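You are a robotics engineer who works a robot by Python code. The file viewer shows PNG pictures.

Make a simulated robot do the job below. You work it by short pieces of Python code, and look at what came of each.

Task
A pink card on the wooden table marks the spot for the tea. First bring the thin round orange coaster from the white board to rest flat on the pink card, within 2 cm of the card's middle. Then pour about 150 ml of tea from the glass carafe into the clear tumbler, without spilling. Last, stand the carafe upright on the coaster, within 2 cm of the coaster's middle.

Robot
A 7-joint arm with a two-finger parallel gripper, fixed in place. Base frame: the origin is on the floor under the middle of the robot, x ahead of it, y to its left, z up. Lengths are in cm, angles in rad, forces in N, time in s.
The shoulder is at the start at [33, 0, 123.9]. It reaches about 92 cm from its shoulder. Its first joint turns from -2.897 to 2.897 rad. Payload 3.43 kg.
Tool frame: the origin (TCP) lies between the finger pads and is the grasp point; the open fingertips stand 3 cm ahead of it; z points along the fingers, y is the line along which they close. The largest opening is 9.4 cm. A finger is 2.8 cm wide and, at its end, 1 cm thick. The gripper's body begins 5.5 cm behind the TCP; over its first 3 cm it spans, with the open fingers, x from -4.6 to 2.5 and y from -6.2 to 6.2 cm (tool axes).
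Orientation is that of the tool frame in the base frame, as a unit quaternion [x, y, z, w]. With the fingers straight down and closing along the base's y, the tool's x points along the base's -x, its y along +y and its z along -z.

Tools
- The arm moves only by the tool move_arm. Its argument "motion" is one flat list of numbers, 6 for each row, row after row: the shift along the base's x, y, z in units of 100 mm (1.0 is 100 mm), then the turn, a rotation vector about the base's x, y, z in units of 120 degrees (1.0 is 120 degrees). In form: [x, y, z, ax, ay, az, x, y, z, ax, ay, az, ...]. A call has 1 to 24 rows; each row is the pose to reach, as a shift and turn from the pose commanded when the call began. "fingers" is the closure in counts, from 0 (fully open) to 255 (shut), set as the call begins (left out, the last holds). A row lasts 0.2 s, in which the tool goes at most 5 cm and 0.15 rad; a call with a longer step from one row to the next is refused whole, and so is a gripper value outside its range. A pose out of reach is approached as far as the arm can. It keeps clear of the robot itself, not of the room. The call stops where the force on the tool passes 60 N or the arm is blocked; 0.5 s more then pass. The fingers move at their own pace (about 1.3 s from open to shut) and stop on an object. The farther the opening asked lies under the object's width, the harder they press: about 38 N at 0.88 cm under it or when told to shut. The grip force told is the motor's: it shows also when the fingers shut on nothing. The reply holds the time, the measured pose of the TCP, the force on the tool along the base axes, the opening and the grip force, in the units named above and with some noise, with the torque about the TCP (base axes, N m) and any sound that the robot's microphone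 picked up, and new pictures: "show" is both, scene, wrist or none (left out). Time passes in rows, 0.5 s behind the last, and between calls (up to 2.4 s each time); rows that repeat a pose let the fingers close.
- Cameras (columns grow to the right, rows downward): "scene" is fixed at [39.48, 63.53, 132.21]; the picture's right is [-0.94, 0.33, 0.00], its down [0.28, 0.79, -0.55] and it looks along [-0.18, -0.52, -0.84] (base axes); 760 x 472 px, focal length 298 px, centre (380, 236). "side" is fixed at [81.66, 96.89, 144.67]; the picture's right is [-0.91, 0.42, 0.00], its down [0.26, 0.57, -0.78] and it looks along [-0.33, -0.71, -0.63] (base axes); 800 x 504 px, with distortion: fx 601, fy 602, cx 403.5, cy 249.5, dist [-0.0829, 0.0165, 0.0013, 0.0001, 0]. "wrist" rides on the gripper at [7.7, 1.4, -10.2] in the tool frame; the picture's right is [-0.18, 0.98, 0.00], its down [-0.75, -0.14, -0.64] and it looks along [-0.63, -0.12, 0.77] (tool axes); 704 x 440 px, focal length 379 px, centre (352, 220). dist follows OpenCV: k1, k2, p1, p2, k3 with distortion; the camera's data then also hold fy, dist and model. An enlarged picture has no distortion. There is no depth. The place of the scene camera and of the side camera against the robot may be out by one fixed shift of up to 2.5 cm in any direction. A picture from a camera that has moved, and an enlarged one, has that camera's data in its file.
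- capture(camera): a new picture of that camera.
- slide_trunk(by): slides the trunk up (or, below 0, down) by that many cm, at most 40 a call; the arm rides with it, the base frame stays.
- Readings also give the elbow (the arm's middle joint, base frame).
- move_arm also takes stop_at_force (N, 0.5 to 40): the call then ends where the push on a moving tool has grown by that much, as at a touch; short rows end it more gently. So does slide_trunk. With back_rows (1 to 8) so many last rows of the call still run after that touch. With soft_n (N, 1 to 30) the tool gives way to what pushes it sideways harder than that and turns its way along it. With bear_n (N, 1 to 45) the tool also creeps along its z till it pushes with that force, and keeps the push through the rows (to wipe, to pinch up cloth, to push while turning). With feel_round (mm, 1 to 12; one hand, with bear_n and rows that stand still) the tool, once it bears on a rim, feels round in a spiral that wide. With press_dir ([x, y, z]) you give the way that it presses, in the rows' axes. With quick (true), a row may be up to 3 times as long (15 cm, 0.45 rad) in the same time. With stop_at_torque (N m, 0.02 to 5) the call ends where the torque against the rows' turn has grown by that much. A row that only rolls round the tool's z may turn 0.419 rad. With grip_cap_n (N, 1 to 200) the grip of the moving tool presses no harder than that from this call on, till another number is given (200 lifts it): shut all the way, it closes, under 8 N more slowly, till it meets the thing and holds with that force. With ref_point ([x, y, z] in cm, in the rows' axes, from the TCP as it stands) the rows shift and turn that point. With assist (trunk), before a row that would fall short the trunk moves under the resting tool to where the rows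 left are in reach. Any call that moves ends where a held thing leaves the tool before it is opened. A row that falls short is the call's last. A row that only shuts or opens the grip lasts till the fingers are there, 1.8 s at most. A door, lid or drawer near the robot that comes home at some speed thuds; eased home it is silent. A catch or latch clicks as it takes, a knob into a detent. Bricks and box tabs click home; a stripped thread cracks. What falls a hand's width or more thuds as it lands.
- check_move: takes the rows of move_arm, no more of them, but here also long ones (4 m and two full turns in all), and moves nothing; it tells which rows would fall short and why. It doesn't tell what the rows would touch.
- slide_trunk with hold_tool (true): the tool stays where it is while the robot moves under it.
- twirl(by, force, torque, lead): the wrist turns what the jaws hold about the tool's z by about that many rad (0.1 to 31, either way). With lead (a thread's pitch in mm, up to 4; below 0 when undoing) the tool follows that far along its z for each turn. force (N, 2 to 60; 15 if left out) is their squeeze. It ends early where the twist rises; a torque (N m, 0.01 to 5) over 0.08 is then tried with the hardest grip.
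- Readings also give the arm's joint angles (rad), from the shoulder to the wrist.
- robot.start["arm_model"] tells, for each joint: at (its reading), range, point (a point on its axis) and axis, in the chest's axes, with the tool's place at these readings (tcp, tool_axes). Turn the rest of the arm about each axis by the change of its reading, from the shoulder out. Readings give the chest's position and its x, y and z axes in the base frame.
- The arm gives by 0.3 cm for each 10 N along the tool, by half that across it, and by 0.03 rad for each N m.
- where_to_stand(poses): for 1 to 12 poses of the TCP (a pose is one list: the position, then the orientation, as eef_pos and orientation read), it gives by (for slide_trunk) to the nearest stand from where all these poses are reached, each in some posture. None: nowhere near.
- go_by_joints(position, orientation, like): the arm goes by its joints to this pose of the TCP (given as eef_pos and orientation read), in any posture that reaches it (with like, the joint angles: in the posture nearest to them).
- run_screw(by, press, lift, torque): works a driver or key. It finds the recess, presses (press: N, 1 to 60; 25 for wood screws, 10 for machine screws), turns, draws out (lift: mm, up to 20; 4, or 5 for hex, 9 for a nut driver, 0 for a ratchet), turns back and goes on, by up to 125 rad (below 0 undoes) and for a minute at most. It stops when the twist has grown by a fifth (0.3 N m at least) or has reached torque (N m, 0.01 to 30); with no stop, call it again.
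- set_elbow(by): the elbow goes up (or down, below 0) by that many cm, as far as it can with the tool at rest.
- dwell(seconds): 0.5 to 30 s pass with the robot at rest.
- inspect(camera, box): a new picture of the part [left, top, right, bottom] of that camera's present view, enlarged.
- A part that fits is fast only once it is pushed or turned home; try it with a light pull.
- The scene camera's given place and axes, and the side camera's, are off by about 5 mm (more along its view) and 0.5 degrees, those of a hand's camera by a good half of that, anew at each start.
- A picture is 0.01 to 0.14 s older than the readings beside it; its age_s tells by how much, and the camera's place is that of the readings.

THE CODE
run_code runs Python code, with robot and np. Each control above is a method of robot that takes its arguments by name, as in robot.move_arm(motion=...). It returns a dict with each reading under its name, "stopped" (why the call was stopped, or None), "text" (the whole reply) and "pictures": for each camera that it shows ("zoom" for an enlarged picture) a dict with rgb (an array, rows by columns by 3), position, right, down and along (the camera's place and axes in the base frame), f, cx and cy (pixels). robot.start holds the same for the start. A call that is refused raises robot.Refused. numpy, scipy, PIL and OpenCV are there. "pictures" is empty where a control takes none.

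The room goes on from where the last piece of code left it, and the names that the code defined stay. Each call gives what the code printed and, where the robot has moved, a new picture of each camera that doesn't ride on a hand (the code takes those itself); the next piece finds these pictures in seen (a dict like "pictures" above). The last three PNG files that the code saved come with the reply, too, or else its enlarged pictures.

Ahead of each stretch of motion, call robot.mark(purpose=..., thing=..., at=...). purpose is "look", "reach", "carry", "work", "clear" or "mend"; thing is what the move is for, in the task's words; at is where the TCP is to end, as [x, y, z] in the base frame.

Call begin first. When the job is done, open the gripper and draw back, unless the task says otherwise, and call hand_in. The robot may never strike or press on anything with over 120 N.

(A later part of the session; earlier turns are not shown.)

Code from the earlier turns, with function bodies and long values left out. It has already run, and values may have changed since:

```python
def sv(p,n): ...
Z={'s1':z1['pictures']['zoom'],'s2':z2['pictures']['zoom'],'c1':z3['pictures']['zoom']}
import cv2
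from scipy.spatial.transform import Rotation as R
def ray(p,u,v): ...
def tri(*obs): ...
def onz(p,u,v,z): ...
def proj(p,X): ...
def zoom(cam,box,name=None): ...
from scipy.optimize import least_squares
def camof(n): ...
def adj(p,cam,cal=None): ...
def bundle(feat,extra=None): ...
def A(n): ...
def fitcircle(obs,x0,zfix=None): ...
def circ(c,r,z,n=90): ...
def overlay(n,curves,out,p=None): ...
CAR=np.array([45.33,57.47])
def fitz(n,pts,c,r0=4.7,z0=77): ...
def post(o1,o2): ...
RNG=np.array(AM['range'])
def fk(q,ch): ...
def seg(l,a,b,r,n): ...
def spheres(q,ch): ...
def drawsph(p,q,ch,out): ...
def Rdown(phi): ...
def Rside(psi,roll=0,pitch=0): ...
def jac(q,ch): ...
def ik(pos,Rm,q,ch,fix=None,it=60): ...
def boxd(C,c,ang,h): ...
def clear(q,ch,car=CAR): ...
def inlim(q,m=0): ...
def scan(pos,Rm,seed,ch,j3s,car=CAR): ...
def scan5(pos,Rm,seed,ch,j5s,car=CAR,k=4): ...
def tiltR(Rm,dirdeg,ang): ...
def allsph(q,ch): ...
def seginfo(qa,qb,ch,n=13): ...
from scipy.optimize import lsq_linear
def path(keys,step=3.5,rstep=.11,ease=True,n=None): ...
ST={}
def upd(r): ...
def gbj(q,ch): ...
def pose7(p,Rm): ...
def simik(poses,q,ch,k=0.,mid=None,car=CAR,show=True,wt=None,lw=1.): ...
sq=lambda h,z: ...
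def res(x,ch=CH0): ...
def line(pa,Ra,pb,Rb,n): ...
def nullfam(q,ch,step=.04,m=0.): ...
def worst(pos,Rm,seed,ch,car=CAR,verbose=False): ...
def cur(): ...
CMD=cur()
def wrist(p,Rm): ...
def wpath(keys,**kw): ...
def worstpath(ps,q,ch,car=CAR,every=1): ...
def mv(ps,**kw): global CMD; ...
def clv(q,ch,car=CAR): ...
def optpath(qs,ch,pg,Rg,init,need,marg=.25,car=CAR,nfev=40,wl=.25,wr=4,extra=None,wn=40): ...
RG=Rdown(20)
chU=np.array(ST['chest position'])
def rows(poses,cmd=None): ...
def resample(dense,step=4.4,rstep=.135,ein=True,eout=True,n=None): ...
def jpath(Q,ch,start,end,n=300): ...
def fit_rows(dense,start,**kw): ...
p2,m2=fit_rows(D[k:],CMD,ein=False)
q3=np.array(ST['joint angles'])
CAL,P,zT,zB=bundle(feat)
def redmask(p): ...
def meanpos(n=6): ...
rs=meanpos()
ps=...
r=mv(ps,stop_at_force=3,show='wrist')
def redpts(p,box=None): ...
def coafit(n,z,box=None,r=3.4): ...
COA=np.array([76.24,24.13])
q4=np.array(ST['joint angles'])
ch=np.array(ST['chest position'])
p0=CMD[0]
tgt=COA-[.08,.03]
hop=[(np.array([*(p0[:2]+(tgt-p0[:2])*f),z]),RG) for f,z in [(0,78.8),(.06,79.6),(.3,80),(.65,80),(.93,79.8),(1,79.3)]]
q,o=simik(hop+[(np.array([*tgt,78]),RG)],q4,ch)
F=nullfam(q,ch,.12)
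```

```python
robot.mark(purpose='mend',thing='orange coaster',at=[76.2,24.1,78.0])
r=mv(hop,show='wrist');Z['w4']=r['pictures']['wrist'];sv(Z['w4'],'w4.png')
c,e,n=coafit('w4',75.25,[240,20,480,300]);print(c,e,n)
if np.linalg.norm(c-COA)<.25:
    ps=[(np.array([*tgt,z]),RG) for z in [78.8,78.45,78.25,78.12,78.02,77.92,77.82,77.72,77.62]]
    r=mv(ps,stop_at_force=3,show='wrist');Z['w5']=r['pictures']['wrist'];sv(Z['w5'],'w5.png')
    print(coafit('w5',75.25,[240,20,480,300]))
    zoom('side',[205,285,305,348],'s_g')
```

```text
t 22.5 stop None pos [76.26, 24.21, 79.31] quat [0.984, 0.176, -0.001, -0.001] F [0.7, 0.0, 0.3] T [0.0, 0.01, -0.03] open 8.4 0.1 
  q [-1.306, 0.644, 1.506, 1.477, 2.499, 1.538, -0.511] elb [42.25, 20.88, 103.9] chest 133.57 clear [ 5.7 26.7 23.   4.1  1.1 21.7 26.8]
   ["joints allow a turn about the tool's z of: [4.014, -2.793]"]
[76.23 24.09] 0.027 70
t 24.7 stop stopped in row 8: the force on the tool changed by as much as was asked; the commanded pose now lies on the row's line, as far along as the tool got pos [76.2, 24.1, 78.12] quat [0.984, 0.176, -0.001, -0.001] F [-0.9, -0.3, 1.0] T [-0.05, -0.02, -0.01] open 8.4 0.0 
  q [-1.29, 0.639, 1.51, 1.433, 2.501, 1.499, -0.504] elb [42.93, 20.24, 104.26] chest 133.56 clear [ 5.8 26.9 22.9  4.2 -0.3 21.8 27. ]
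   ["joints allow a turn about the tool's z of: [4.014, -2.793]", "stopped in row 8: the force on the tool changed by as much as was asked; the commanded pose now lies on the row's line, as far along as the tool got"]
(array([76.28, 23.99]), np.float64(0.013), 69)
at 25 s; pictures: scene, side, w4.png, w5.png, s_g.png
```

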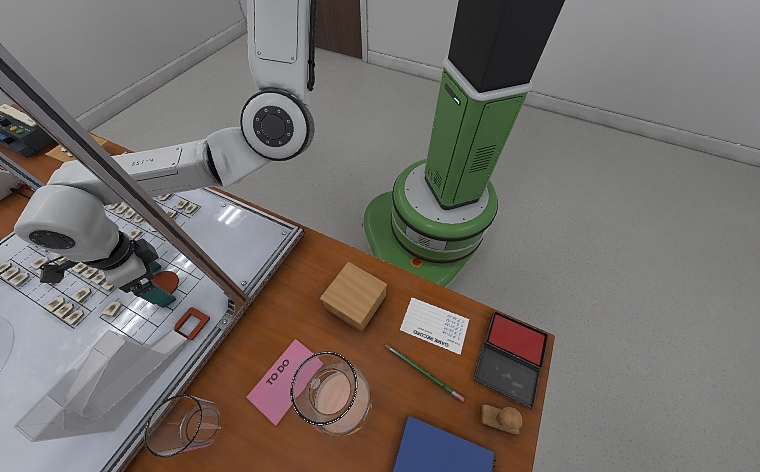

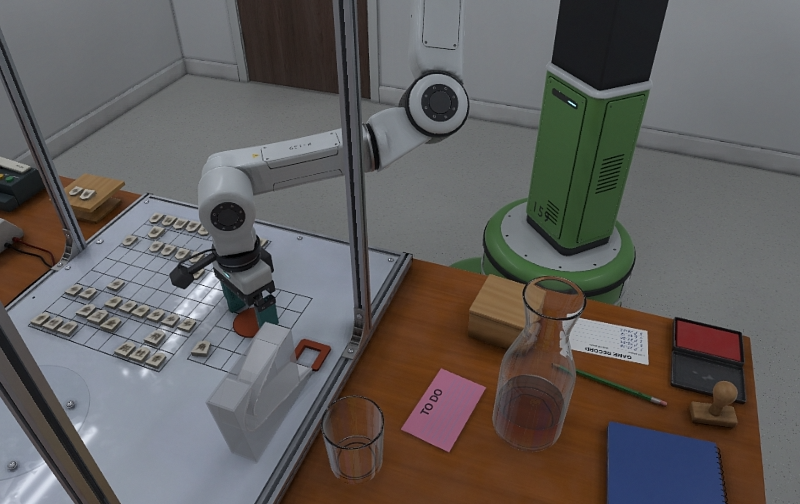

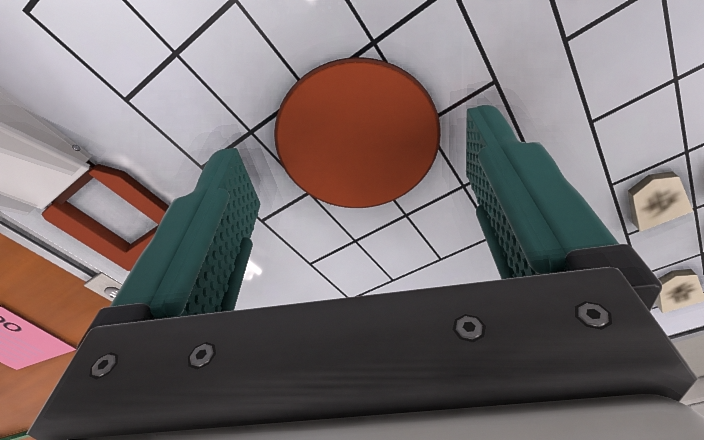

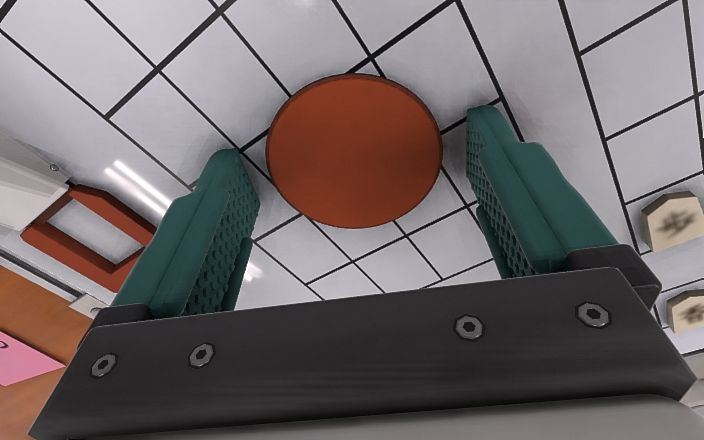

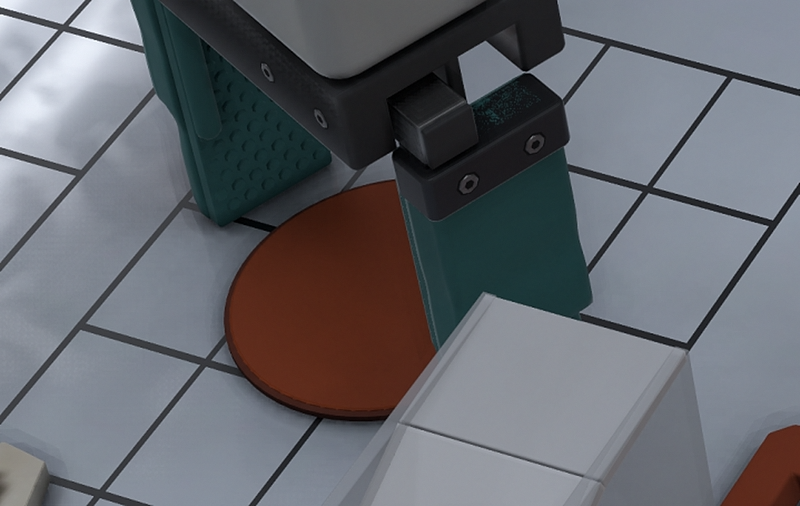

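```python
robot.mark(purpose='reach',thing='orange coaster',at=[76.2,24.1,78.1])
CMD=[np.array([*tgt,77.95]),RG]
r=mv([CMD]*3,fingers=88,show='wrist');Z['w6']=r['pictures']['wrist'];sv(Z['w6'],'w6.png')
print(coafit('w6',75.25,[240,20,480,300]),Z['w6']['position'],Z['w5']['position'],Z['w3']['position'])
zoom('side',[205,285,305,348],'s_g');
```

```text
t 26.2 stop None pos [76.21, 24.23, 78.05] quat [0.984, 0.176, -0.001, 0.0] F [0.3, 0.7, 1.6] T [-0.03, -0.01, -0.03] open 6.63 18.5 
  q [-1.293, 0.639, 1.511, 1.435, 2.501, 1.499, -0.503] elb [42.71, 20.23, 103.98] chest 133.57 clear [ 5.8 26.9 22.8  4.1 -0.3 21.7 27. ]
   ['mean force: [-0.04, -0.18, 1.0]', "joints allow a turn about the tool's z of: [4.014, -2.793]"]
(array([76.24, 24.17]), np.float64(0.013), 62) [84.01 25.68 88.09] [84.02 25.47 88.  ] [86.1  19.47 88.4 ]
at 26 s; pictures: scene, side, w6.png, s_g.png
```

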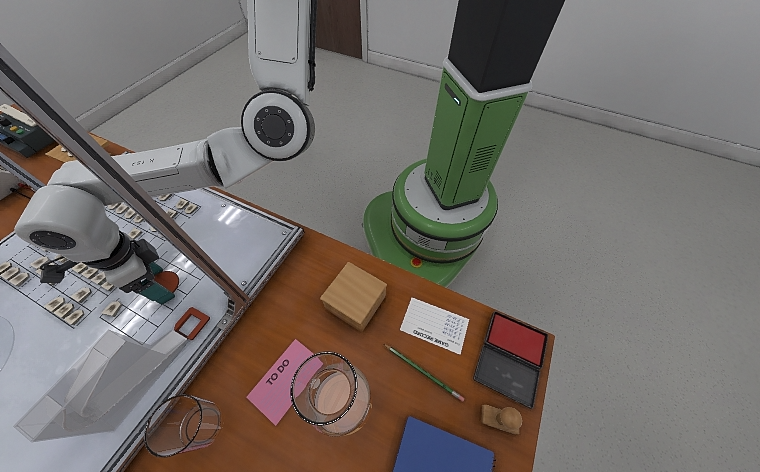

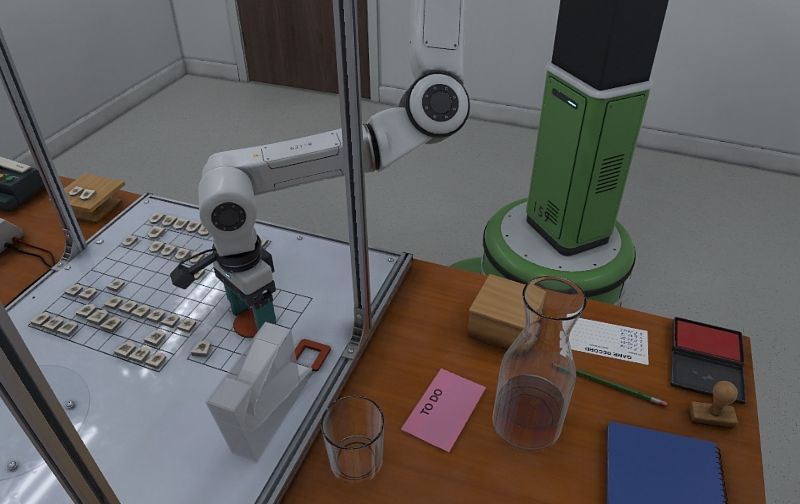

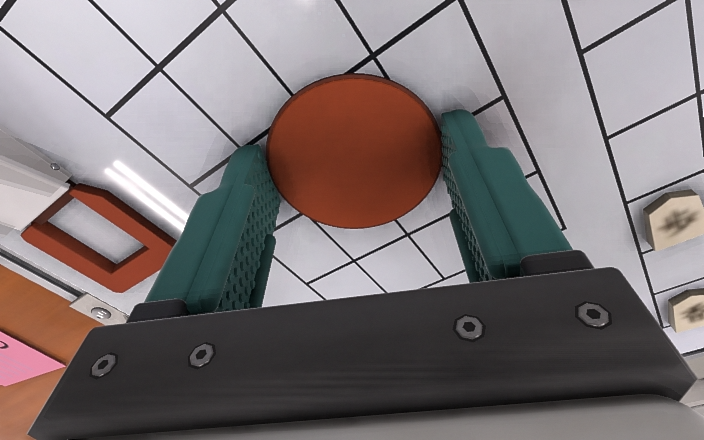

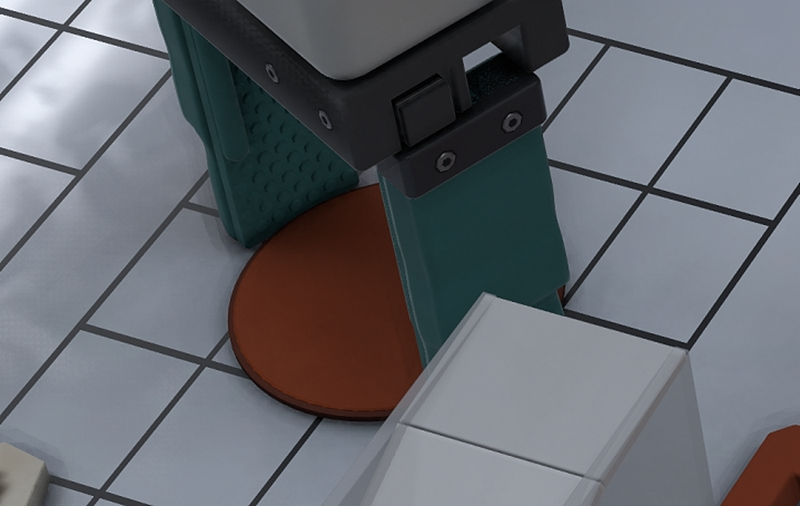

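```python
CARD=np.mean([P[k] for k in('cA','cB','cC','cD')],0)[:2];print('card',CARD)
tr=fitcircle([('s_tum',[(175,195),(320,75),(439,178),(295,301),(221,107),(400,270)]),('c_tum',[(162,310),(370,77),(473,190),(260,416),(230,148),(400,352)])],[70,52,81,3.5]);print('tum',tr)
cr_=fitcircle([('s_car',[(361,72),(430,27),(525,92),(455,139)]),('c_car',[(238,258),(390,89),(514,220),(360,392)])],[45,58,97,3.5]);print('car',cr_)
print('car base',fitcircle([('s_car',[(287,410),(380,478),(320,458),(440,463)])],[45,58,72,4.5],zfix=72.5))
print('post',post(('S0',(348,0)),('C0',(0,62))),post(('S0',(361,300)),('C0',(230,288))))
print('box',tri((A('s2'),393,104),(A('c1'),474,147)),tri((A('s2'),437,29),(A('c1'),527,78)))
def simik(poses,q,ch,k=0.12,m=.36,car=CAR,show=True,ins=1):
    q=np.array(q,float);out=[]
    for pos,Rm in poses:
        for it in range(12):
            p,Rt,J=jac(q,ch);e=np.r_[(pos-p)/100,R.from_matrix(Rm@Rt.T).as_rotvec()]
            bias=k*(np.maximum(RNG[:,0]+m-q,0)-np.maximum(q-RNG[:,1]+m,0)) if it<=ins else np.zeros(7)
            s=lsq_linear(np.r_[J,.01*np.eye(7)],np.r_[e,.01*bias],bounds=(np.minimum(RNG[:,0]-q,-1e-9),np.maximum(RNG[:,1]-q,1e-9)));q=q+s.x
            if it>ins and np.linalg.norm(e)<1e-4: break
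        c,p,_=clv(q,ch,car);out.append(np.r_[pos,q,np.linalg.norm(e)*100,c])
    out=np.array(out)
    if show: print(out.round(2))
    return q,out
d1=[(np.array([78.3,17.9,z]),RG) for z in [83,82.4,81.8,81.2,80.6,80,79.5,78.9,78.6,78.45,78.35,78.25,78.15]]
for m in(.3,.35,.4):
  for k_ in(.1,.3,.6,1.):
    a=simik(p2,q3,chU,k=k_,m=m,show=False)[0];b=simik(d1,[-1.201,0.592,1.419,1.625,2.553,1.696,-0.62],chU,k=k_,m=m,show=False)[0];c=simik(hop,q4,chU,k=k_,m=m,show=False)[0]
    print(m,k_,(a[4]-2.553).round(3),(b[4]-2.531).round(3),(c[4]-2.499).round(3))
```

```text
card [54.72177389 50.17317794]
tum (array([69.67, 52.78, 81.07,  4.04]), np.float64(0.052))
car (array([45.21, 57.61, 97.14,  3.7 ]), np.float64(0.067))
car base (array([45.37, 57.55, 72.  ,  4.95]), np.float64(0.051))
post [59.88595967 32.72228143] [60.48547491 32.53670881]
box (array([44.8 , 39.1 , 78.12]), [0.08, 0.08]) (array([37.32, 33.18, 78.37]), [0.04, 0.04])
0.3 0.1 0.065 0.044 0.005
0.3 0.3 0.047 0.039 0.005
0.3 0.6 0.027 0.035 0.005
0.3 1.0 0.012 0.033 0.005
0.35 0.1 0.049 0.024 0.003
0.35 0.3 0.007 -0.001 0.0
0.35 0.6 -0.033 -0.013 -0.003
0.35 1.0 -0.059 -0.017 -0.006
0.4 0.1 0.033 0.002 -0.007
0.4 0.3 -0.036 -0.042 -0.024
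0.4 0.6 -0.094 -0.062 -0.036
0.4 1.0 -0.126 -0.067 -0.046
at 26 s; pictures: none, as the robot has not moved
```

```python
POST=np.array([60.3,32.6]);CAR=np.array([45.28,57.58]);TUM=np.array([69.67,52.78])
_sim=simik
def simik(poses,q,ch,k=.3,m=.35,**kw): return _sim(poses,q,ch,k=k,m=m,**kw)
q5=np.array(ST['joint angles']);ch=np.array(ST['chest position'])
def carry_keys(x):
    return [(CMD[0],RG),([75.9,23.7,80.3],RG),([71.5,20.3,83.2],Rdown(15)),([x[0],x[1],84.3],Rdown(x[2])),([x[3],x[4],85],Rdown(x[5])),([x[6],x[7],85.2],Rdown(x[8])),([x[9],x[10],85],Rdown(x[11])),([x[12],x[13],84.7],Rdown(x[14])),([*CARD,84],Rdown(-38))]
x=[62,17.5,0, 51.5,21,-20, 45,30.5,-38, 45,40,-42, 49.5,46,-40]
def dense(keys,n=300): return [(np.array(keys[0][0],float),keys[0][1])]+path(keys,ease=False,n=n)
ps=resample(dense(carry_keys(x)),step=4.2);print(len(ps))
q,o=simik(ps,q5,ch)
print(robot.check_move(motion=rows(ps[:24]))['text'])
```

```text
18
[[76.08 23.93 79.36 -1.31  0.64  1.51  1.49  2.5   1.54 -0.51  0.    6.14 26.72 22.91  4.38  1.06 21.67 26.75]
 [74.87 22.76 81.79 -1.38  0.62  1.54  1.62  2.52  1.63 -0.52  0.    7.02 26.76 22.41  5.68  3.49 21.33 26.18]
 [71.8  20.49 83.13 -1.52  0.57  1.64  1.78  2.57  1.71 -0.49  0.    9.13 27.86 21.5   8.76  4.83 20.63 25.35]
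 [68.23 18.65 83.78 -1.7   0.54  1.8   1.92  2.61  1.76 -0.43  0.    8.11 29.25 21.08 11.89  5.48 19.86 24.6 ]
 [64.32 17.64 84.15 -1.88  0.57  1.99  2.05  2.61  1.76 -0.36  0.    7.31 30.24 20.99 14.73  5.85 19.05 23.95]
 [60.26 17.61 84.41 -2.03  0.67  2.16  2.16  2.59  1.72 -0.28  0.    6.7  30.24 21.28 17.15  6.11 17.6  23.22]
 [56.31 18.5  84.69 -2.13  0.78  2.27  2.24  2.57  1.65 -0.19  0.01  6.39 29.33 18.6  18.92  6.39 15.81 22.51]
 [52.64 20.23 84.93 -2.21  0.9   2.33  2.29  2.54  1.57 -0.05  0.    6.46 26.93 15.63 20.03  6.63 13.87 21.94]
 [49.47 22.77 85.11 -2.27  1.    2.35  2.3   2.5   1.48  0.12  0.    6.84 24.09 12.48 20.77  6.81 12.5  21.87]
 [46.99 25.99 85.19 -2.3   1.09  2.34  2.28  2.44  1.4   0.3   0.    7.52 20.86  9.32 21.18  6.89 11.84 22.32]
 [45.27 29.67 85.21 -2.31  1.16  2.3   2.22  2.36  1.32  0.47  0.    8.58 17.3   6.42 21.41  6.91 11.65 23.07]
 [44.34 33.63 85.15 -2.29  1.2   2.25  2.14  2.28  1.27  0.61  0.    8.1  13.48  4.33 21.54  6.85 12.04 23.93]
 [44.38 37.69 85.06 -2.24  1.22  2.19  2.03  2.2   1.23  0.72  0.    7.03  9.56  3.57 21.49  6.76 13.08 24.57]
 [45.72 41.5  84.96 -2.17  1.22  2.13  1.9   2.12  1.21  0.79  0.    5.84  6.14  3.26 19.63  6.66 14.64 25.27]
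 [48.2  44.73 84.81 -2.07  1.21  2.06  1.77  2.05  1.2   0.82  0.    4.98  4.24  3.22 16.82  6.51 16.35 25.96]
 [51.19 47.46 84.51 -1.96  1.2   2.    1.63  2.    1.19  0.85  0.    5.38  3.27  5.14 14.    6.21 17.83 26.65]
 [53.59 49.33 84.17 -1.87  1.19  1.96  1.51  1.96  1.19  0.88  0.    5.61  3.07  7.52 12.12  5.87 18.67 27.17]
 [54.72 50.17 84.   -1.82  1.18  1.94  1.44  1.94  1.18  0.89  0.    5.9   3.36  8.74 11.38  5.7  19.   27.42]]
every row is in reach
at 26 s; pictures: scene, side
```

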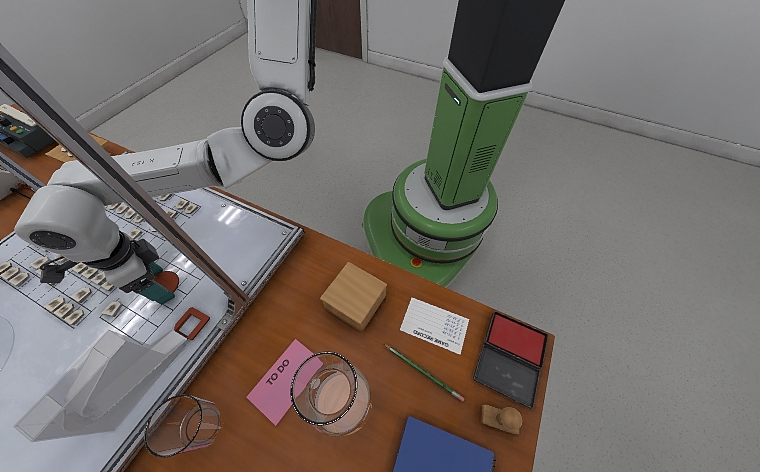

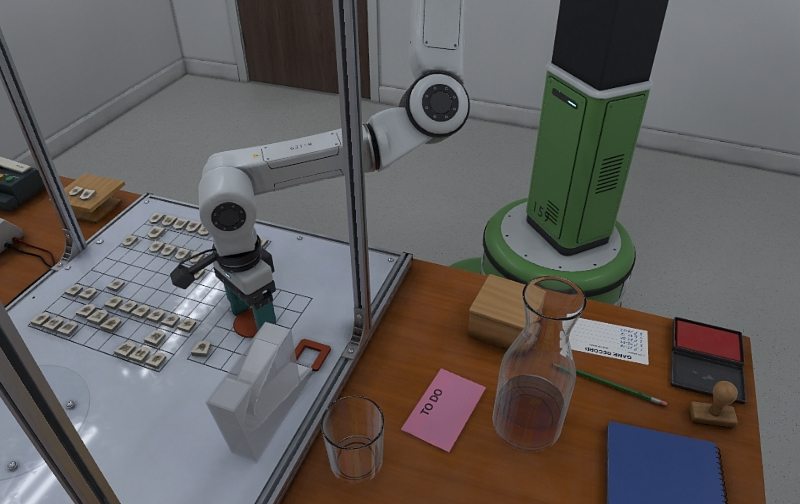

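```python
x=[62,17.5,0, 51.5,21,-20, 45,30.5,-38, 45.2,40,-42, 50,46,-40]
Dn=dense(carry_keys(x));L=np.r_[0,np.cumsum(np.linalg.norm(np.diff([d[0] for d in Dn],axis=0),axis=1))]
v=np.array([1.0,2.2,3.2,3.8,4,4,4,4,4,4,4,3.8,3.5,3.2,3,2.7,2.4,2.1,1.8,1.3,.7]);u=np.cumsum(v)/v.sum()*L[-1]
ps=[Dn[min(len(Dn)-1,np.searchsorted(L,t-1e-6))] for t in u]
q,o=simik(ps,q5,ch,show=False);print(len(ps),L[-1],q.round(2),o[:,11:].min(0).round(1))
robot.mark(purpose='carry',thing='orange coaster',at=[54.7,50.2,75.3])
r=mv(ps,show='wrist');Z['w7']=r['pictures']['wrist'];sv(Z['w7'],'w7.png')
zoom('side',[360,250,640,470],'s_7');
```

```text
21 65.78939353319343 [-1.82  1.18  1.94  1.44  1.94  1.18  0.89] [ 4.7  3.2  3.2  4.3  0.8 11.6 21.8]
t 30.8 stop None pos [54.71, 50.32, 83.95] quat [0.946, -0.323, 0.0, -0.004] F [0.3, -0.3, 0.1] T [0.0, -0.01, 0.01] open 6.63 18.7 
  q [-1.799, 1.251, 2.032, 1.45, 1.874, 1.093, 0.859] elb [28.58, 34.5, 120.4] chest 133.6 clear [ 6.   3.3  8.7 11.4  5.5 19.2 27.4]
   ["joints allow a turn about the tool's z of: [2.094, -4.363]"]
at 31 s; pictures: scene, side, w7.png, s_7.png
```

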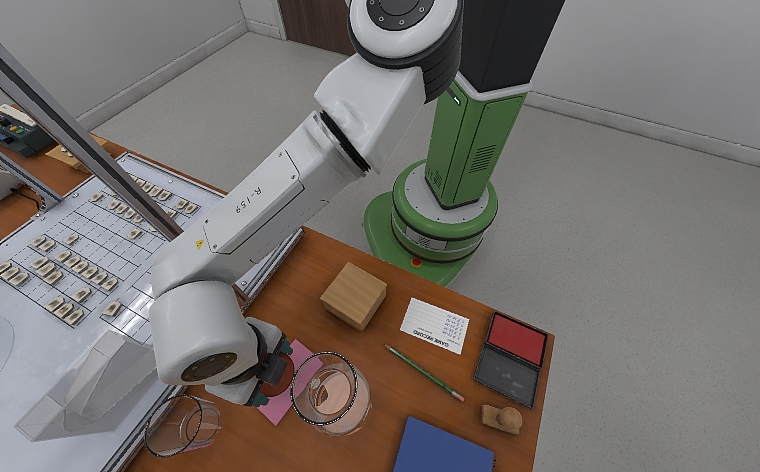

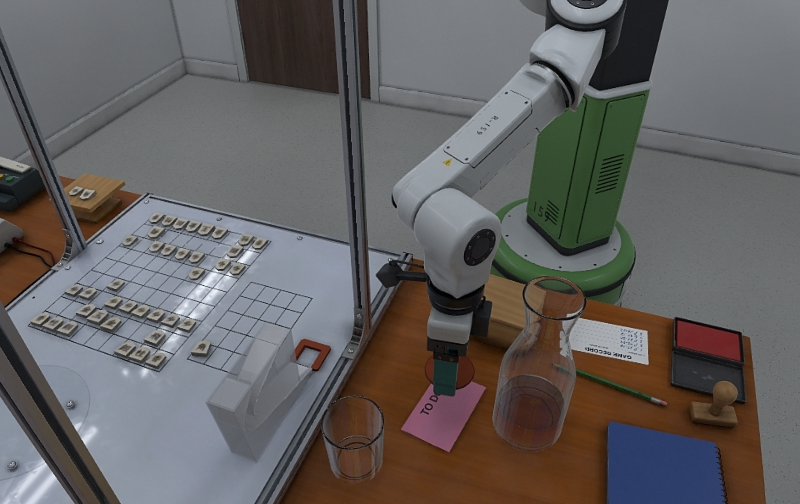

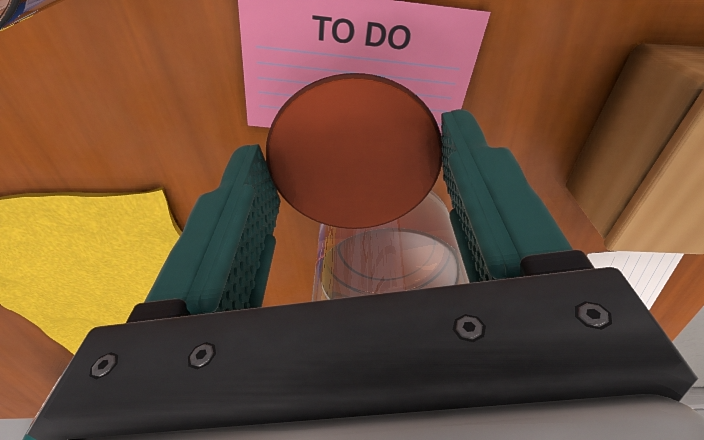

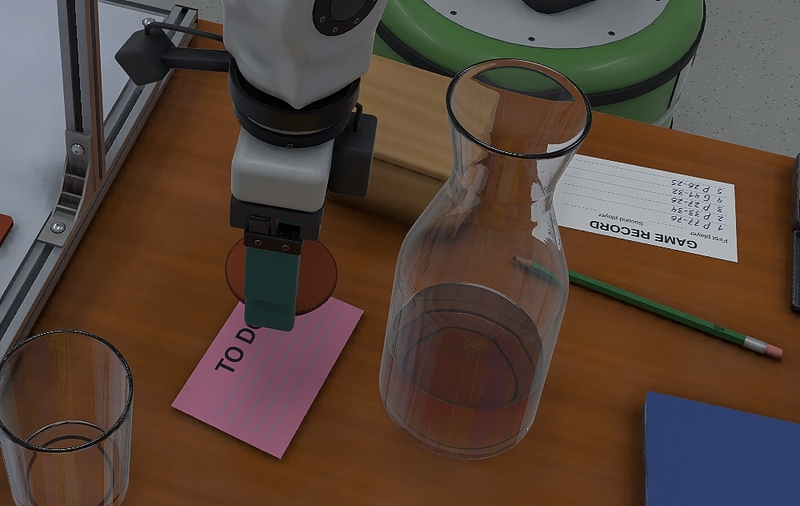

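```python
print(onz(A('w7'),490,12,zT),P['cA'],onz(A('w7'),248,126,zT),P['cC'])
print('coaster in hand',coafit('w7',83.95-3+.25,[240,20,480,235]))
ZG=91.7;HL=5.45;RL=3.6;ZR=81.07
def dirs(psi):
    a=np.radians(psi);return np.array([np.cos(a),np.sin(a),0]),np.array([np.sin(a),-np.cos(a),0])
UP=np.array([0,0,1.])
def pourpose(psi,th,lip):
    d,u=dirs(psi);t=np.radians(th)
    return np.array(lip,float)-HL*(np.sin(t)*u+np.cos(t)*UP)-RL*(np.cos(t)*u-np.sin(t)*UP),Rside(psi,th)
def slerp(Ra,Rb,t): return R.from_rotvec(R.from_matrix(Rb@Ra.T).as_rotvec()*t).as_matrix()@Ra
def stage(psi,psi2=None):
    psi2=psi2 or psi;d,u=dirs(psi);c3=np.array([*CAR,ZG]);Rp=Rside(psi);Rd=Rdown(-38);T=np.array([*TUM,ZR]);d2,u2=dirs(psi2)
    k1=[([*CARD,75.3],Rd),([54.5,49.9,79],Rd),([52,47.3,84.5],slerp(Rd,Rp,.12)),([46,44.5,88.5],slerp(Rd,Rp,.45)),(c3-11.5*d+3*u-[0,0,.7],slerp(Rd,Rp,.85)),(c3-8*d,Rp)]
    k2=[(c3-8*d,Rp),(c3,Rp)]
    k3=[(c3,Rp),(c3+[.3,0,2.5],Rp),([52,58,95.5],Rside((psi+psi2)/2,12)),([60,58.5,94.5],Rside(psi2,38)),pourpose(psi2,62,T-2*u2+5*UP),pourpose(psi2,76,T-1.5*u2+2.5*UP),pourpose(psi2,93,T-1.5*u2+2.2*UP)]
    k4=[k3[-1],k3[-3],([60,57,94.5],Rside(psi2,35)),([55.5,51.5,94.5],Rside(psi2,6)),([*CARD,ZG+.35],Rside(psi2))]
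    k5=[k4[-1],(np.array([*CARD,ZG+.35])-10*d2,Rside(psi2))]
    return [resample(dense(k,100),step=3,rstep=.1) for k in(k1,k2,k3,k4,k5)]
q6=np.array(ST['joint angles']);ch=np.array(ST['chest position'])
for dz in(0,-7.5):
  for psi,psi2 in((35,35),(50,35),(25,25)):
    c_=ch+[0,0,dz];q,_=simik(line(CMD[0]+[0,0,dz],CMD[1],np.array([*CARD,75.3]),CMD[1],5),q6,c_,show=False);print('==',dz,psi,psi2,q.round(2))
    for i,ps in enumerate(stage(psi,psi2)):
        qq=q;q,o=simik(ps,q,c_,show=False,car=CAR if i==0 else None);print(i,len(ps),q.round(2),'err',o[:,10].max().round(2),'dq',np.abs(np.diff(np.r_[[qq],o[:,3:10]],axis=0)).max().round(2),'minj6',np.abs(o[:,8]).min().round(2),o[:,11:].min(0).round(1))
```

```text
[51.75001175 43.1097708  72.22766346] [51.74805755 43.38690389 72.24171616] [57.63823819 56.82557347 72.22766346] [57.65619504 56.97227545 72.23592673]
coaster in hand (array([54.63, 50.29]), np.float64(0.677), 28)
== 0 35 35 [-1.69  1.1   2.06  1.16  1.88  0.97  0.98]
0 23 [-2.79  0.73  1.69  1.48  0.62  0.6   1.84] err 0.01 dq 0.2 minj6 0.4 [ 5.7  1.7  5.6  9.2 -2.  -2.4 25.2]
1 5 [-2.51  0.71  1.53  1.34  0.59  0.53  1.87] err 0.0 dq 0.09 minj6 0.53 [20.8 89.8  9.3 24.7 11.4  2.4 26.8]
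2 20 [-2.43  0.58  1.88  1.34  1.09  0.05  3.  ] err 62.79 dq 1.27 minj6 0.05 [-0.2 89.  -3.9  6.4 -7.8  7.8 26.8]
3 19 [-1.04  0.02 -0.38  1.71  1.73  0.83  1.34] err 58.73 dq 1.23 minj6 0.24 [  1.6  88.8  -4.6   6.8 -12.3  19.2  26.2]
4 6 [-1.11 -0.16 -0.46  1.88  1.62  0.96  1.36] err 0.0 dq 0.04 minj6 0.84 [ 9.3 89.1  8.4 13.4 11.8 15.3 25.6]
== 0 50 35 [-1.69  1.1   2.06  1.16  1.88  0.97  0.98]
0 25 [-2.7   0.99  2.25  1.78  1.64 -0.53  0.64] err 11.53 dq 0.79 minj6 0.02 [ 5.7  1.7  5.6  9.2 -2.  -4.1 24.6]
1 5 [-2.45  0.96  2.1   1.6   1.54 -0.52  0.65] err 0.01 dq 0.07 minj6 0.52 [19.  89.8  8.1 25.  11.4  1.5 26.2]
2 20 [-1.81  0.86  1.93  1.07  1.81 -0.6   1.88] err 0.0 dq 0.13 minj6 0.45 [ 5.6 89.5  6.5  8.9  4.4  7.7 26.5]
3 19 [-2.39  0.95  2.17  1.72  1.66 -0.47  0.61] err 0.0 dq 0.14 minj6 0.38 [ 5.7 89.5  7.   8.9  4.4  9.6 26.2]
4 6 [-2.62  1.07  2.4   1.88  1.8  -0.58  0.53] err 0.0 dq 0.06 minj6 0.48 [ 9.3 89.8  8.4 13.4 11.8  1.8 25.6]
== 0 25 25 [-1.69  1.1   2.06  1.16  1.88  0.97  0.98]
0 22 [-2.64  0.71  1.49  1.3   0.73  0.89  1.76] err 0.01 dq 0.16 minj6 0.62 [ 5.7  1.7  5.6  9.2 -2.   0.  25.5]
1 5 [-2.41  0.71  1.38  1.21  0.72  0.79  1.79] err 0.0 dq 0.07 minj6 0.79 [20.7 89.8 10.3 24.8 11.4  5.5 27.6]
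2 20 [-1.26  0.65  0.3   0.25 -2.41 -0.95  0.93] err 137.96 dq 2.95 minj6 0.51 [ 5.2 89.2  3.4  7.2  0.1  9.6 12.9]
3 19 [-2.3   0.23  1.09  1.2  -2.01 -0.87 -1.23] err 6.89 dq 0.4 minj6 0.73 [ 7.4 88.9  3.3  9.3  3.9 15.5 25.5]
4 6 [-2.62  0.06  0.97  1.32 -1.7  -1.24 -1.33] err 0.0 dq 0.1 minj6 0.89 [10.  88.8  3.2 13.6  6.5 15.  25.1]
== -7.5 35 35 [-1.78  1.23  2.04  1.42  1.87  1.08  0.87]
0 23 [-2.83  0.89  1.75  1.71  0.6   0.42  1.69] err 0.01 dq 0.23 minj6 0.39 [ 5.8  1.7  5.6  9.2 -2.  -4.1 24.5]
1 5 [-2.58  0.87  1.64  1.59  0.57  0.34  1.71] err 0.0 dq 0.08 minj6 0.34 [20.8 89.7  9.3 24.7 11.4 -0.1 25.8]
2 20 [-1.88  0.46  1.    1.41  1.5   0.29  2.87] err 0.01 dq 0.19 minj6 0.01 [ 8.9 88.8  6.4  8.9  4.4  5.8 25.8]
3 19 [-2.45  0.04  1.09  1.93  1.92  0.81  1.04] err 0.01 dq 0.27 minj6 0.28 [ 9.  88.6  6.9  8.9  4.4 15.6 25.2]
4 6 [-2.55 -0.2   0.8   2.1   1.87  1.24  1.17] err 0.01 dq 0.11 minj6 0.85 [ 9.3 88.6  8.4 13.4  8.5 18.6 24.5]
== -7.5 50 35 [-1.78  1.23  2.04  1.42  1.87  1.08  0.87]
0 25 [-2.86  0.63  1.95  1.73  2.86 -0.09 -0.31] err 4.82 dq 0.37 minj6 0.01 [ 5.8 -0.2  5.6  9.2 -2.  -5.  23.7]
1 5 [-2.71  0.56  1.79  1.72  2.65  0.01 -0.05] err 3.33 dq 0.1 minj6 0.0 [17.7 88.8  7.2 25.  10.5  2.7 25.1]
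2 20 [-1.97  0.6   1.49  1.29  2.61 -0.18  1.55] err 0.01 dq 0.11 minj6 0.01 [ 5.4 88.8  4.5  8.9  4.4  6.4 25.2]
3 19 [-2.76  0.47  1.8   1.93  1.9   0.3   0.75] err 0.01 dq 0.09 minj6 0.01 [ 5.5 88.8  5.7  8.9  4.4  7.4 25.2]
4 6 [-2.83  1.01  2.21  2.1   1.66 -0.22  0.71] err 0.01 dq 0.48 minj6 0.06 [ 9.3 88.8  8.3 13.4 11.3 -3.  24.5]
== -7.5 25 25 [-1.78  1.23  2.04  1.42  1.87  1.08  0.87]
0 22 [-2.74  0.79  1.54  1.57  0.8   0.76  1.54] err 0.01 dq 0.14 minj6 0.69 [ 5.8  1.7  5.6  9.2 -2.  -2.1 24.7]
1 5 [-2.52  0.79  1.47  1.49  0.81  0.64  1.54] err 0.0 dq 0.07 minj6 0.64 [20.7 89.5 10.3 24.8 11.4  2.3 26.6]
2 20 [-1.49  0.43  0.36  1.29  1.57  0.72  3.  ] err 0.75 dq 0.32 minj6 0.33 [10.1 88.8  7.9 10.6  4.4  7.2 26.5]
3 19 [-1.68  0.1   0.23  1.85  1.77  1.04  1.14] err 0.47 dq 0.18 minj6 0.74 [10.  88.6  8.6 10.6  4.4 18.8 25.7]
4 6 [-1.82 -0.01  0.11  1.97  1.69  1.3   1.17] err 0.0 dq 0.06 minj6 1.06 [10.  88.6  8.4 13.6  8.6 17.6 25.2]
at 31 s; pictures: none, as the robot has not moved
```

```python
F=nullfam(q6,ch,.05)
for j5 in(2.55,2.7):
  qe=F[np.argmin(abs(F[:,4]-j5))];print('#### j5',j5,qe.round(2),fk(qe,ch)[2][3].round(1),clv(qe,ch)[0].round(1))
  for dz in(-7.8,):
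    for psi,psi2 in((35,35),(45,35),(35,28),(28,28)):
      c_=ch+[0,0,dz];q,_=simik(line(CMD[0]+[0,0,dz],CMD[1],np.array([*CARD,75.3]),CMD[1],8),qe,c_,show=False);print('==',dz,psi,psi2,q.round(2))
      for i,ps in enumerate(stage(psi,psi2)):
        qq=q;q,o=simik(ps,q,c_,show=False,car=CAR if i==0 else None);print(i,len(ps),q.round(2),'err',o[:,10].max().round(2),'dq',np.abs(np.diff(np.r_[[qq],o[:,3:10]],axis=0)).max().round(2),'minj6',np.abs(o[:,8]).min().round(2),o[:,11:].min(0).round(1))
```

```text
#### j5 2.55 [-1.74  0.66  1.17  1.36  2.54  1.63  1.27] [ 32.4  24.1 105.2] [ 5.1  3.2  8.7 11.4  5.5 19.6 27.2]
== -7.8 35 35 [-1.74  0.67  1.2   1.34  2.52  1.61  1.26]
0 23 [-2.46  0.16  0.73  1.81  1.64  1.12  1.17] err 0.01 dq 0.13 minj6 1.12 [ 5.1  1.7  5.6  9.2 -2.  13.6 24.3]
1 5 [-2.28  0.28  0.79  1.69  1.64  0.88  1.15] err 0.0 dq 0.08 minj6 0.88 [20.8 88.6  9.3 24.7  9.  13.4 26. ]
2 20 [-1.84  0.43  0.92  1.42  1.57  0.33  2.84] err 0.01 dq 0.25 minj6 0.33 [ 8.9 88.7  6.4  8.9  4.4 13.7 26. ]
3 19 [-2.29  0.03  0.92  1.94  1.93  0.82  1.03] err 0.01 dq 0.24 minj6 0.33 [ 9.  88.6  6.9  8.9  4.4 16.7 25.2]
4 6 [-2.44 -0.18  0.71  2.11  1.86  1.21  1.15] err 0.0 dq 0.1 minj6 0.85 [ 9.3 88.6  8.4 13.4  8.1 18.6 24.4]
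== -7.8 45 35 [-1.74  0.67  1.2   1.34  2.52  1.61  1.26]
0 24 [-2.51  0.01  0.78  1.95  1.83  0.99  1.11] err 0.01 dq 0.13 minj6 0.99 [ 5.1  1.7  5.6  9.2 -2.  14.6 24. ]
1 5 [-2.34  0.19  0.88  1.79  1.85  0.7   1.03] err 0.0 dq 0.09 minj6 0.7 [20.  88.6  8.4 24.8  8.3 14.7 25.3]
2 20 [-1.86  0.44  0.97  1.42  1.55  0.31  2.84] err 0.01 dq 0.28 minj6 0.29 [ 8.9 88.7  6.4  8.9  4.4 14.7 25.6]
3 19 [-2.37  0.03  1.01  1.94  1.93  0.81  1.03] err 0.01 dq 0.26 minj6 0.31 [ 9.  88.6  6.9  8.9  4.4 16.2 25.2]
4 6 [-2.52 -0.2   0.78  2.1   1.87  1.23  1.16] err 0.0 dq 0.1 minj6 0.85 [ 9.3 88.6  8.4 13.4  8.2 18.6 24.4]
== -7.8 35 28 [-1.74  0.67  1.2   1.34  2.52  1.61  1.26]
0 23 [-2.46  0.16  0.73  1.81  1.64  1.12  1.17] err 0.01 dq 0.13 minj6 1.12 [ 5.1  1.7  5.6  9.2 -2.  13.6 24.3]
1 5 [-2.28  0.28  0.79  1.69  1.64  0.88  1.15] err 0.0 dq 0.08 minj6 0.88 [20.8 88.6  9.3 24.7  9.  13.4 26. ]
2 20 [-1.7   0.45  0.68  1.31  1.45  0.55  3.  ] err 0.01 dq 0.23 minj6 0.54 [ 9.9 88.7  7.4 10.2  4.4 13.7 26.1]
3 19 [-2.09  0.09  0.69  1.88  1.8   0.94  1.1 ] err 0.01 dq 0.2 minj6 0.56 [ 9.8 88.6  8.1 10.2  4.4 17.3 25.5]
4 6 [-2.25 -0.06  0.54  2.02  1.74  1.26  1.15] err 0.0 dq 0.08 minj6 0.97 [ 9.8 88.6  8.4 13.5  8.2 17.6 24.9]
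== -7.8 28 28 [-1.74  0.67  1.2   1.34  2.52  1.61  1.26]
0 23 [-2.42  0.27  0.71  1.69  1.52  1.21  1.22] err 0.01 dq 0.12 minj6 1.21 [ 5.1  1.7  5.6  9.2 -2.  11.2 24.5]
1 5 [-2.25  0.35  0.75  1.61  1.52  1.    1.22] err 0.0 dq 0.07 minj6 1.0 [20.8 88.7 10.  24.7  9.9 11.8 26.5]
2 20 [-1.69  0.45  0.67  1.31  1.46  0.56  3.  ] err 0.01 dq 0.22 minj6 0.55 [ 9.9 88.8  7.4 10.2  4.4 13.3 26.4]
3 19 [-2.07  0.09  0.67  1.88  1.8   0.94  1.1 ] err 0.01 dq 0.2 minj6 0.56 [ 9.8 88.6  8.1 10.2  4.4 17.5 25.5]
4 6 [-2.23 -0.06  0.52  2.02  1.74  1.26  1.15] err 0.0 dq 0.08 minj6 0.97 [ 9.8 88.6  8.4 13.5  8.2 17.7 24.9]
#### j5 2.7 [-1.61  0.58  0.92  1.33  2.69  1.69  1.38] [ 35.   22.2 103.8] [ 4.4  3.2  8.7 11.4  5.5 20.2 27.1]
== -7.8 35 35 [-1.69  0.63  1.1   1.32  2.58  1.63  1.31]
0 23 [-2.42  0.15  0.68  1.81  1.65  1.13  1.17] err 0.01 dq 0.13 minj6 1.13 [ 4.9  1.7  5.6  9.2 -2.  13.8 24.3]
1 5 [-2.25  0.27  0.75  1.69  1.65  0.89  1.16] err 0.0 dq 0.08 minj6 0.89 [20.8 88.6  9.3 24.7  9.  13.7 26. ]
2 20 [-1.83  0.42  0.9   1.42  1.58  0.34  2.84] err 0.01 dq 0.25 minj6 0.34 [ 8.9 88.7  6.4  8.9  4.4 14.  26. ]
3 19 [-2.25  0.03  0.89  1.94  1.93  0.82  1.03] err 0.01 dq 0.23 minj6 0.34 [ 9.  88.6  6.9  8.9  4.4 17.  25.2]
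4 6 [-2.4  -0.18  0.68  2.11  1.85  1.2   1.15] err 0.0 dq 0.09 minj6 0.85 [ 9.3 88.6  8.4 13.4  8.1 18.6 24.4]
== -7.8 45 35 [-1.69  0.63  1.1   1.32  2.58  1.63  1.31]
0 24 [-2.49  0.01  0.76  1.95  1.83  0.99  1.11] err 0.01 dq 0.13 minj6 0.99 [ 4.9  1.7  5.6  9.2 -2.  15.3 24. ]
1 5 [-2.32  0.19  0.87  1.79  1.85  0.7   1.03] err 0.0 dq 0.09 minj6 0.7 [20.  88.6  8.4 24.8  8.3 14.8 25.3]
2 20 [-1.86  0.44  0.96  1.42  1.55  0.31  2.84] err 0.01 dq 0.27 minj6 0.3 [ 8.9 88.7  6.4  8.9  4.4 14.8 25.6]
3 19 [-2.36  0.03  1.    1.94  1.93  0.81  1.03] err 0.01 dq 0.25 minj6 0.31 [ 9.  88.6  6.9  8.9  4.4 16.2 25.2]
4 6 [-2.51 -0.19  0.77  2.1   1.87  1.23  1.16] err 0.0 dq 0.1 minj6 0.85 [ 9.3 88.6  8.4 13.4  8.2 18.6 24.4]
== -7.8 35 28 [-1.69  0.63  1.1   1.32  2.58  1.63  1.31]
0 23 [-2.42  0.15  0.68  1.81  1.65  1.13  1.17] err 0.01 dq 0.13 minj6 1.13 [ 4.9  1.7  5.6  9.2 -2.  13.8 24.3]
1 5 [-2.25  0.27  0.75  1.69  1.65  0.89  1.16] err 0.0 dq 0.08 minj6 0.89 [20.8 88.6  9.3 24.7  9.  13.7 26. ]
2 20 [-1.69  0.45  0.67  1.31  1.46  0.56  3.  ] err 0.01 dq 0.22 minj6 0.55 [ 9.9 88.7  7.4 10.2  4.4 14.  26.1]
3 19 [-2.07  0.09  0.68  1.88  1.8   0.94  1.1 ] err 0.01 dq 0.2 minj6 0.56 [ 9.8 88.6  8.1 10.2  4.4 17.5 25.5]
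4 6 [-2.24 -0.06  0.53  2.02  1.74  1.26  1.15] err 0.0 dq 0.08 minj6 0.97 [ 9.8 88.6  8.4 13.5  8.2 17.7 24.9]
== -7.8 28 28 [-1.69  0.63  1.1   1.32  2.58  1.63  1.31]
0 23 [-2.37  0.26  0.65  1.69  1.53  1.22  1.22] err 0.01 dq 0.13 minj6 1.22 [ 4.9  1.7  5.6  9.2 -2.  11.7 24.5]
1 5 [-2.21  0.34  0.7   1.61  1.54  1.01  1.22] err 0.0 dq 0.07 minj6 1.01 [20.8 88.7 10.  24.7  9.8 12.3 26.5]
2 20 [-1.67  0.45  0.65  1.31  1.47  0.57  3.  ] err 0.01 dq 0.22 minj6 0.56 [ 9.9 88.8  7.4 10.2  4.4 13.8 26.4]
3 19 [-2.04  0.09  0.64  1.88  1.81  0.95  1.1 ] err 0.01 dq 0.2 minj6 0.57 [ 9.8 88.6  8.1 10.2  4.4 17.6 25.5]
4 6 [-2.21 -0.05  0.5   2.02  1.74  1.26  1.15] err 0.0 dq 0.07 minj6 0.97 [ 9.8 88.6  8.4 13.5  8.2 17.8 24.9]
at 31 s; pictures: none, as the robot has not moved
```

```python
robot.mark(purpose='carry',thing='orange coaster',at=[54.7,50.1,75.3])
r=upd(robot.set_elbow(by=-14.5))
c=clv(np.array(ST['joint angles']),np.array(ST['chest position']))[0]
if c[0]>4 and not r['stopped'] and np.linalg.norm(np.array(ST['eef_pos'])-CMD[0])<.5:
    r=upd(robot.slide_trunk(by=-7.6))
    zoom('side',[360,280,620,460],'s_8');w=robot.capture(camera='wrist')['pictures']['wrist'];Z['w8']=w;sv(w,'w8.png')
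```

```text
t 32.6 stop None pos [54.7, 50.33, 83.97] quat [0.946, -0.324, 0.0, -0.004] F [-0.5, -0.3, 0.0] T [-0.01, -0.02, 0.0] open 6.63 18.8 
  q [-1.765, 0.693, 1.241, 1.37, 2.496, 1.614, 1.236] elb [31.75, 24.7, 105.76] chest 133.53 clear [ 5.3  3.4  8.8 11.4  5.6 19.5 27.2]
t 34.1 stop None pos [54.79, 50.24, 76.5] quat [0.946, -0.323, 0.0, -0.004] F [-1.3, 0.2, 0.1] T [0.02, 0.02, -0.02] open 6.63 18.5 
  q [-1.756, 0.682, 1.22, 1.367, 2.51, 1.62, 1.246] elb [32.01, 24.46, 98.17] chest 126.08 clear [ 5.   1.8  8.1  9.1 -1.9 19.7 27.2]
at 34 s; pictures: scene, side, s_8.png, w8.png
```

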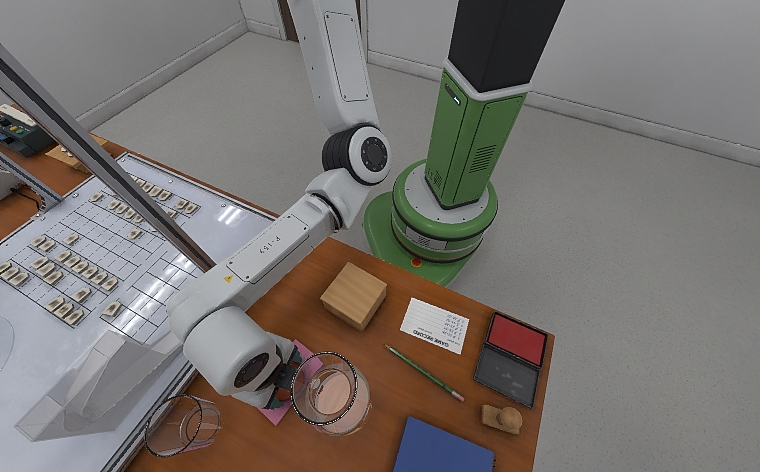

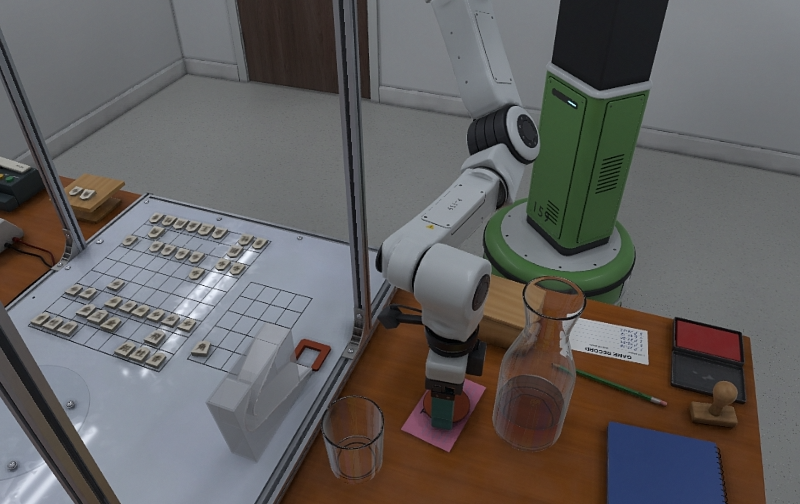

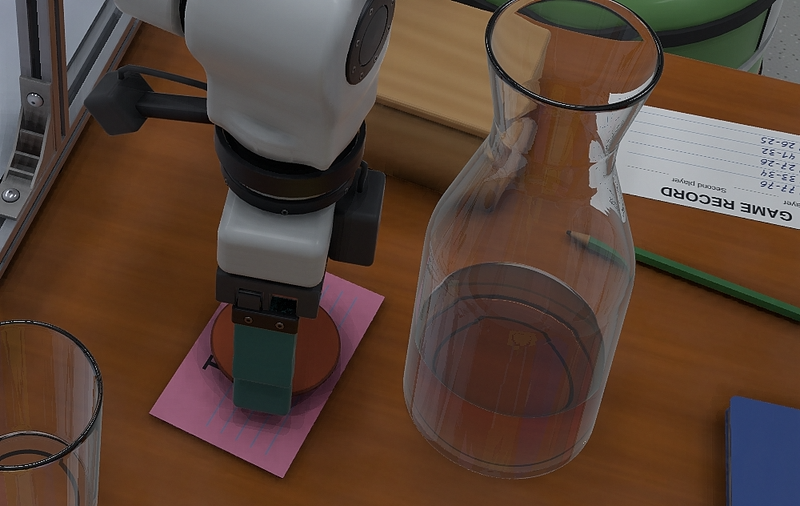

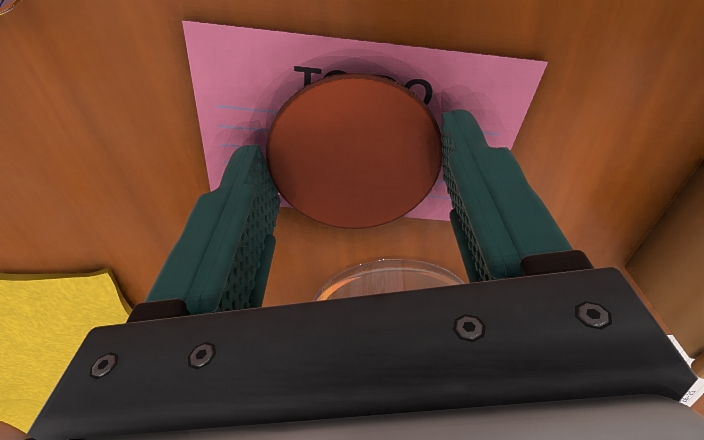

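```python
print(onz(A('w8'),183,20,zT),P['cD'],onz(A('w8'),548,62,zT),P['cA'])
CMD=[np.array([*CARD,76.5]),Rdown(-38)]
ps=[(np.array([CARD[0],CARD[1]-.15,z]),CMD[1]) for z in[76.05,75.7,75.5,75.4,75.3,75.2,75.1,75.0,74.9]]
r=mv(ps,stop_at_force=2.5,show='wrist');Z['w9']=r['pictures']['wrist'];sv(Z['w9'],'w9.png')
zoom('side',[390,360,500,460],'s_9');
```

```text
[62.13293721 50.54875798 72.22766346] [62.13029995 50.77834029 72.23107429] [51.63759147 43.04215653 72.22766346] [51.74805755 43.38690389 72.24171616]
t 35.8 stop stopped in row 6: the force on the tool changed by as much as was asked; the commanded pose now lies on the row's line, as far along as the tool got pos [54.79, 50.08, 75.27] quat [0.946, -0.324, 0.0, -0.004] F [0.0, -0.1, 0.3] T [-0.01, 0.02, 0.0] open 6.63 18.1 
  q [-1.752, 0.675, 1.227, 1.342, 2.515, 1.592, 1.251] elb [32.13, 24.38, 97.84] chest 126.08 clear [ 4.9  1.6  8.   9.1 -3.  19.7 27.3]
   ["joints allow a turn about the tool's z of: [2.094, -4.363]", "stopped in row 6: the force on the tool changed by as much as was asked; the commanded pose now lies on the row's line, as far along as the tool got"]
at 36 s; pictures: scene, side, w9.png, s_9.png
```

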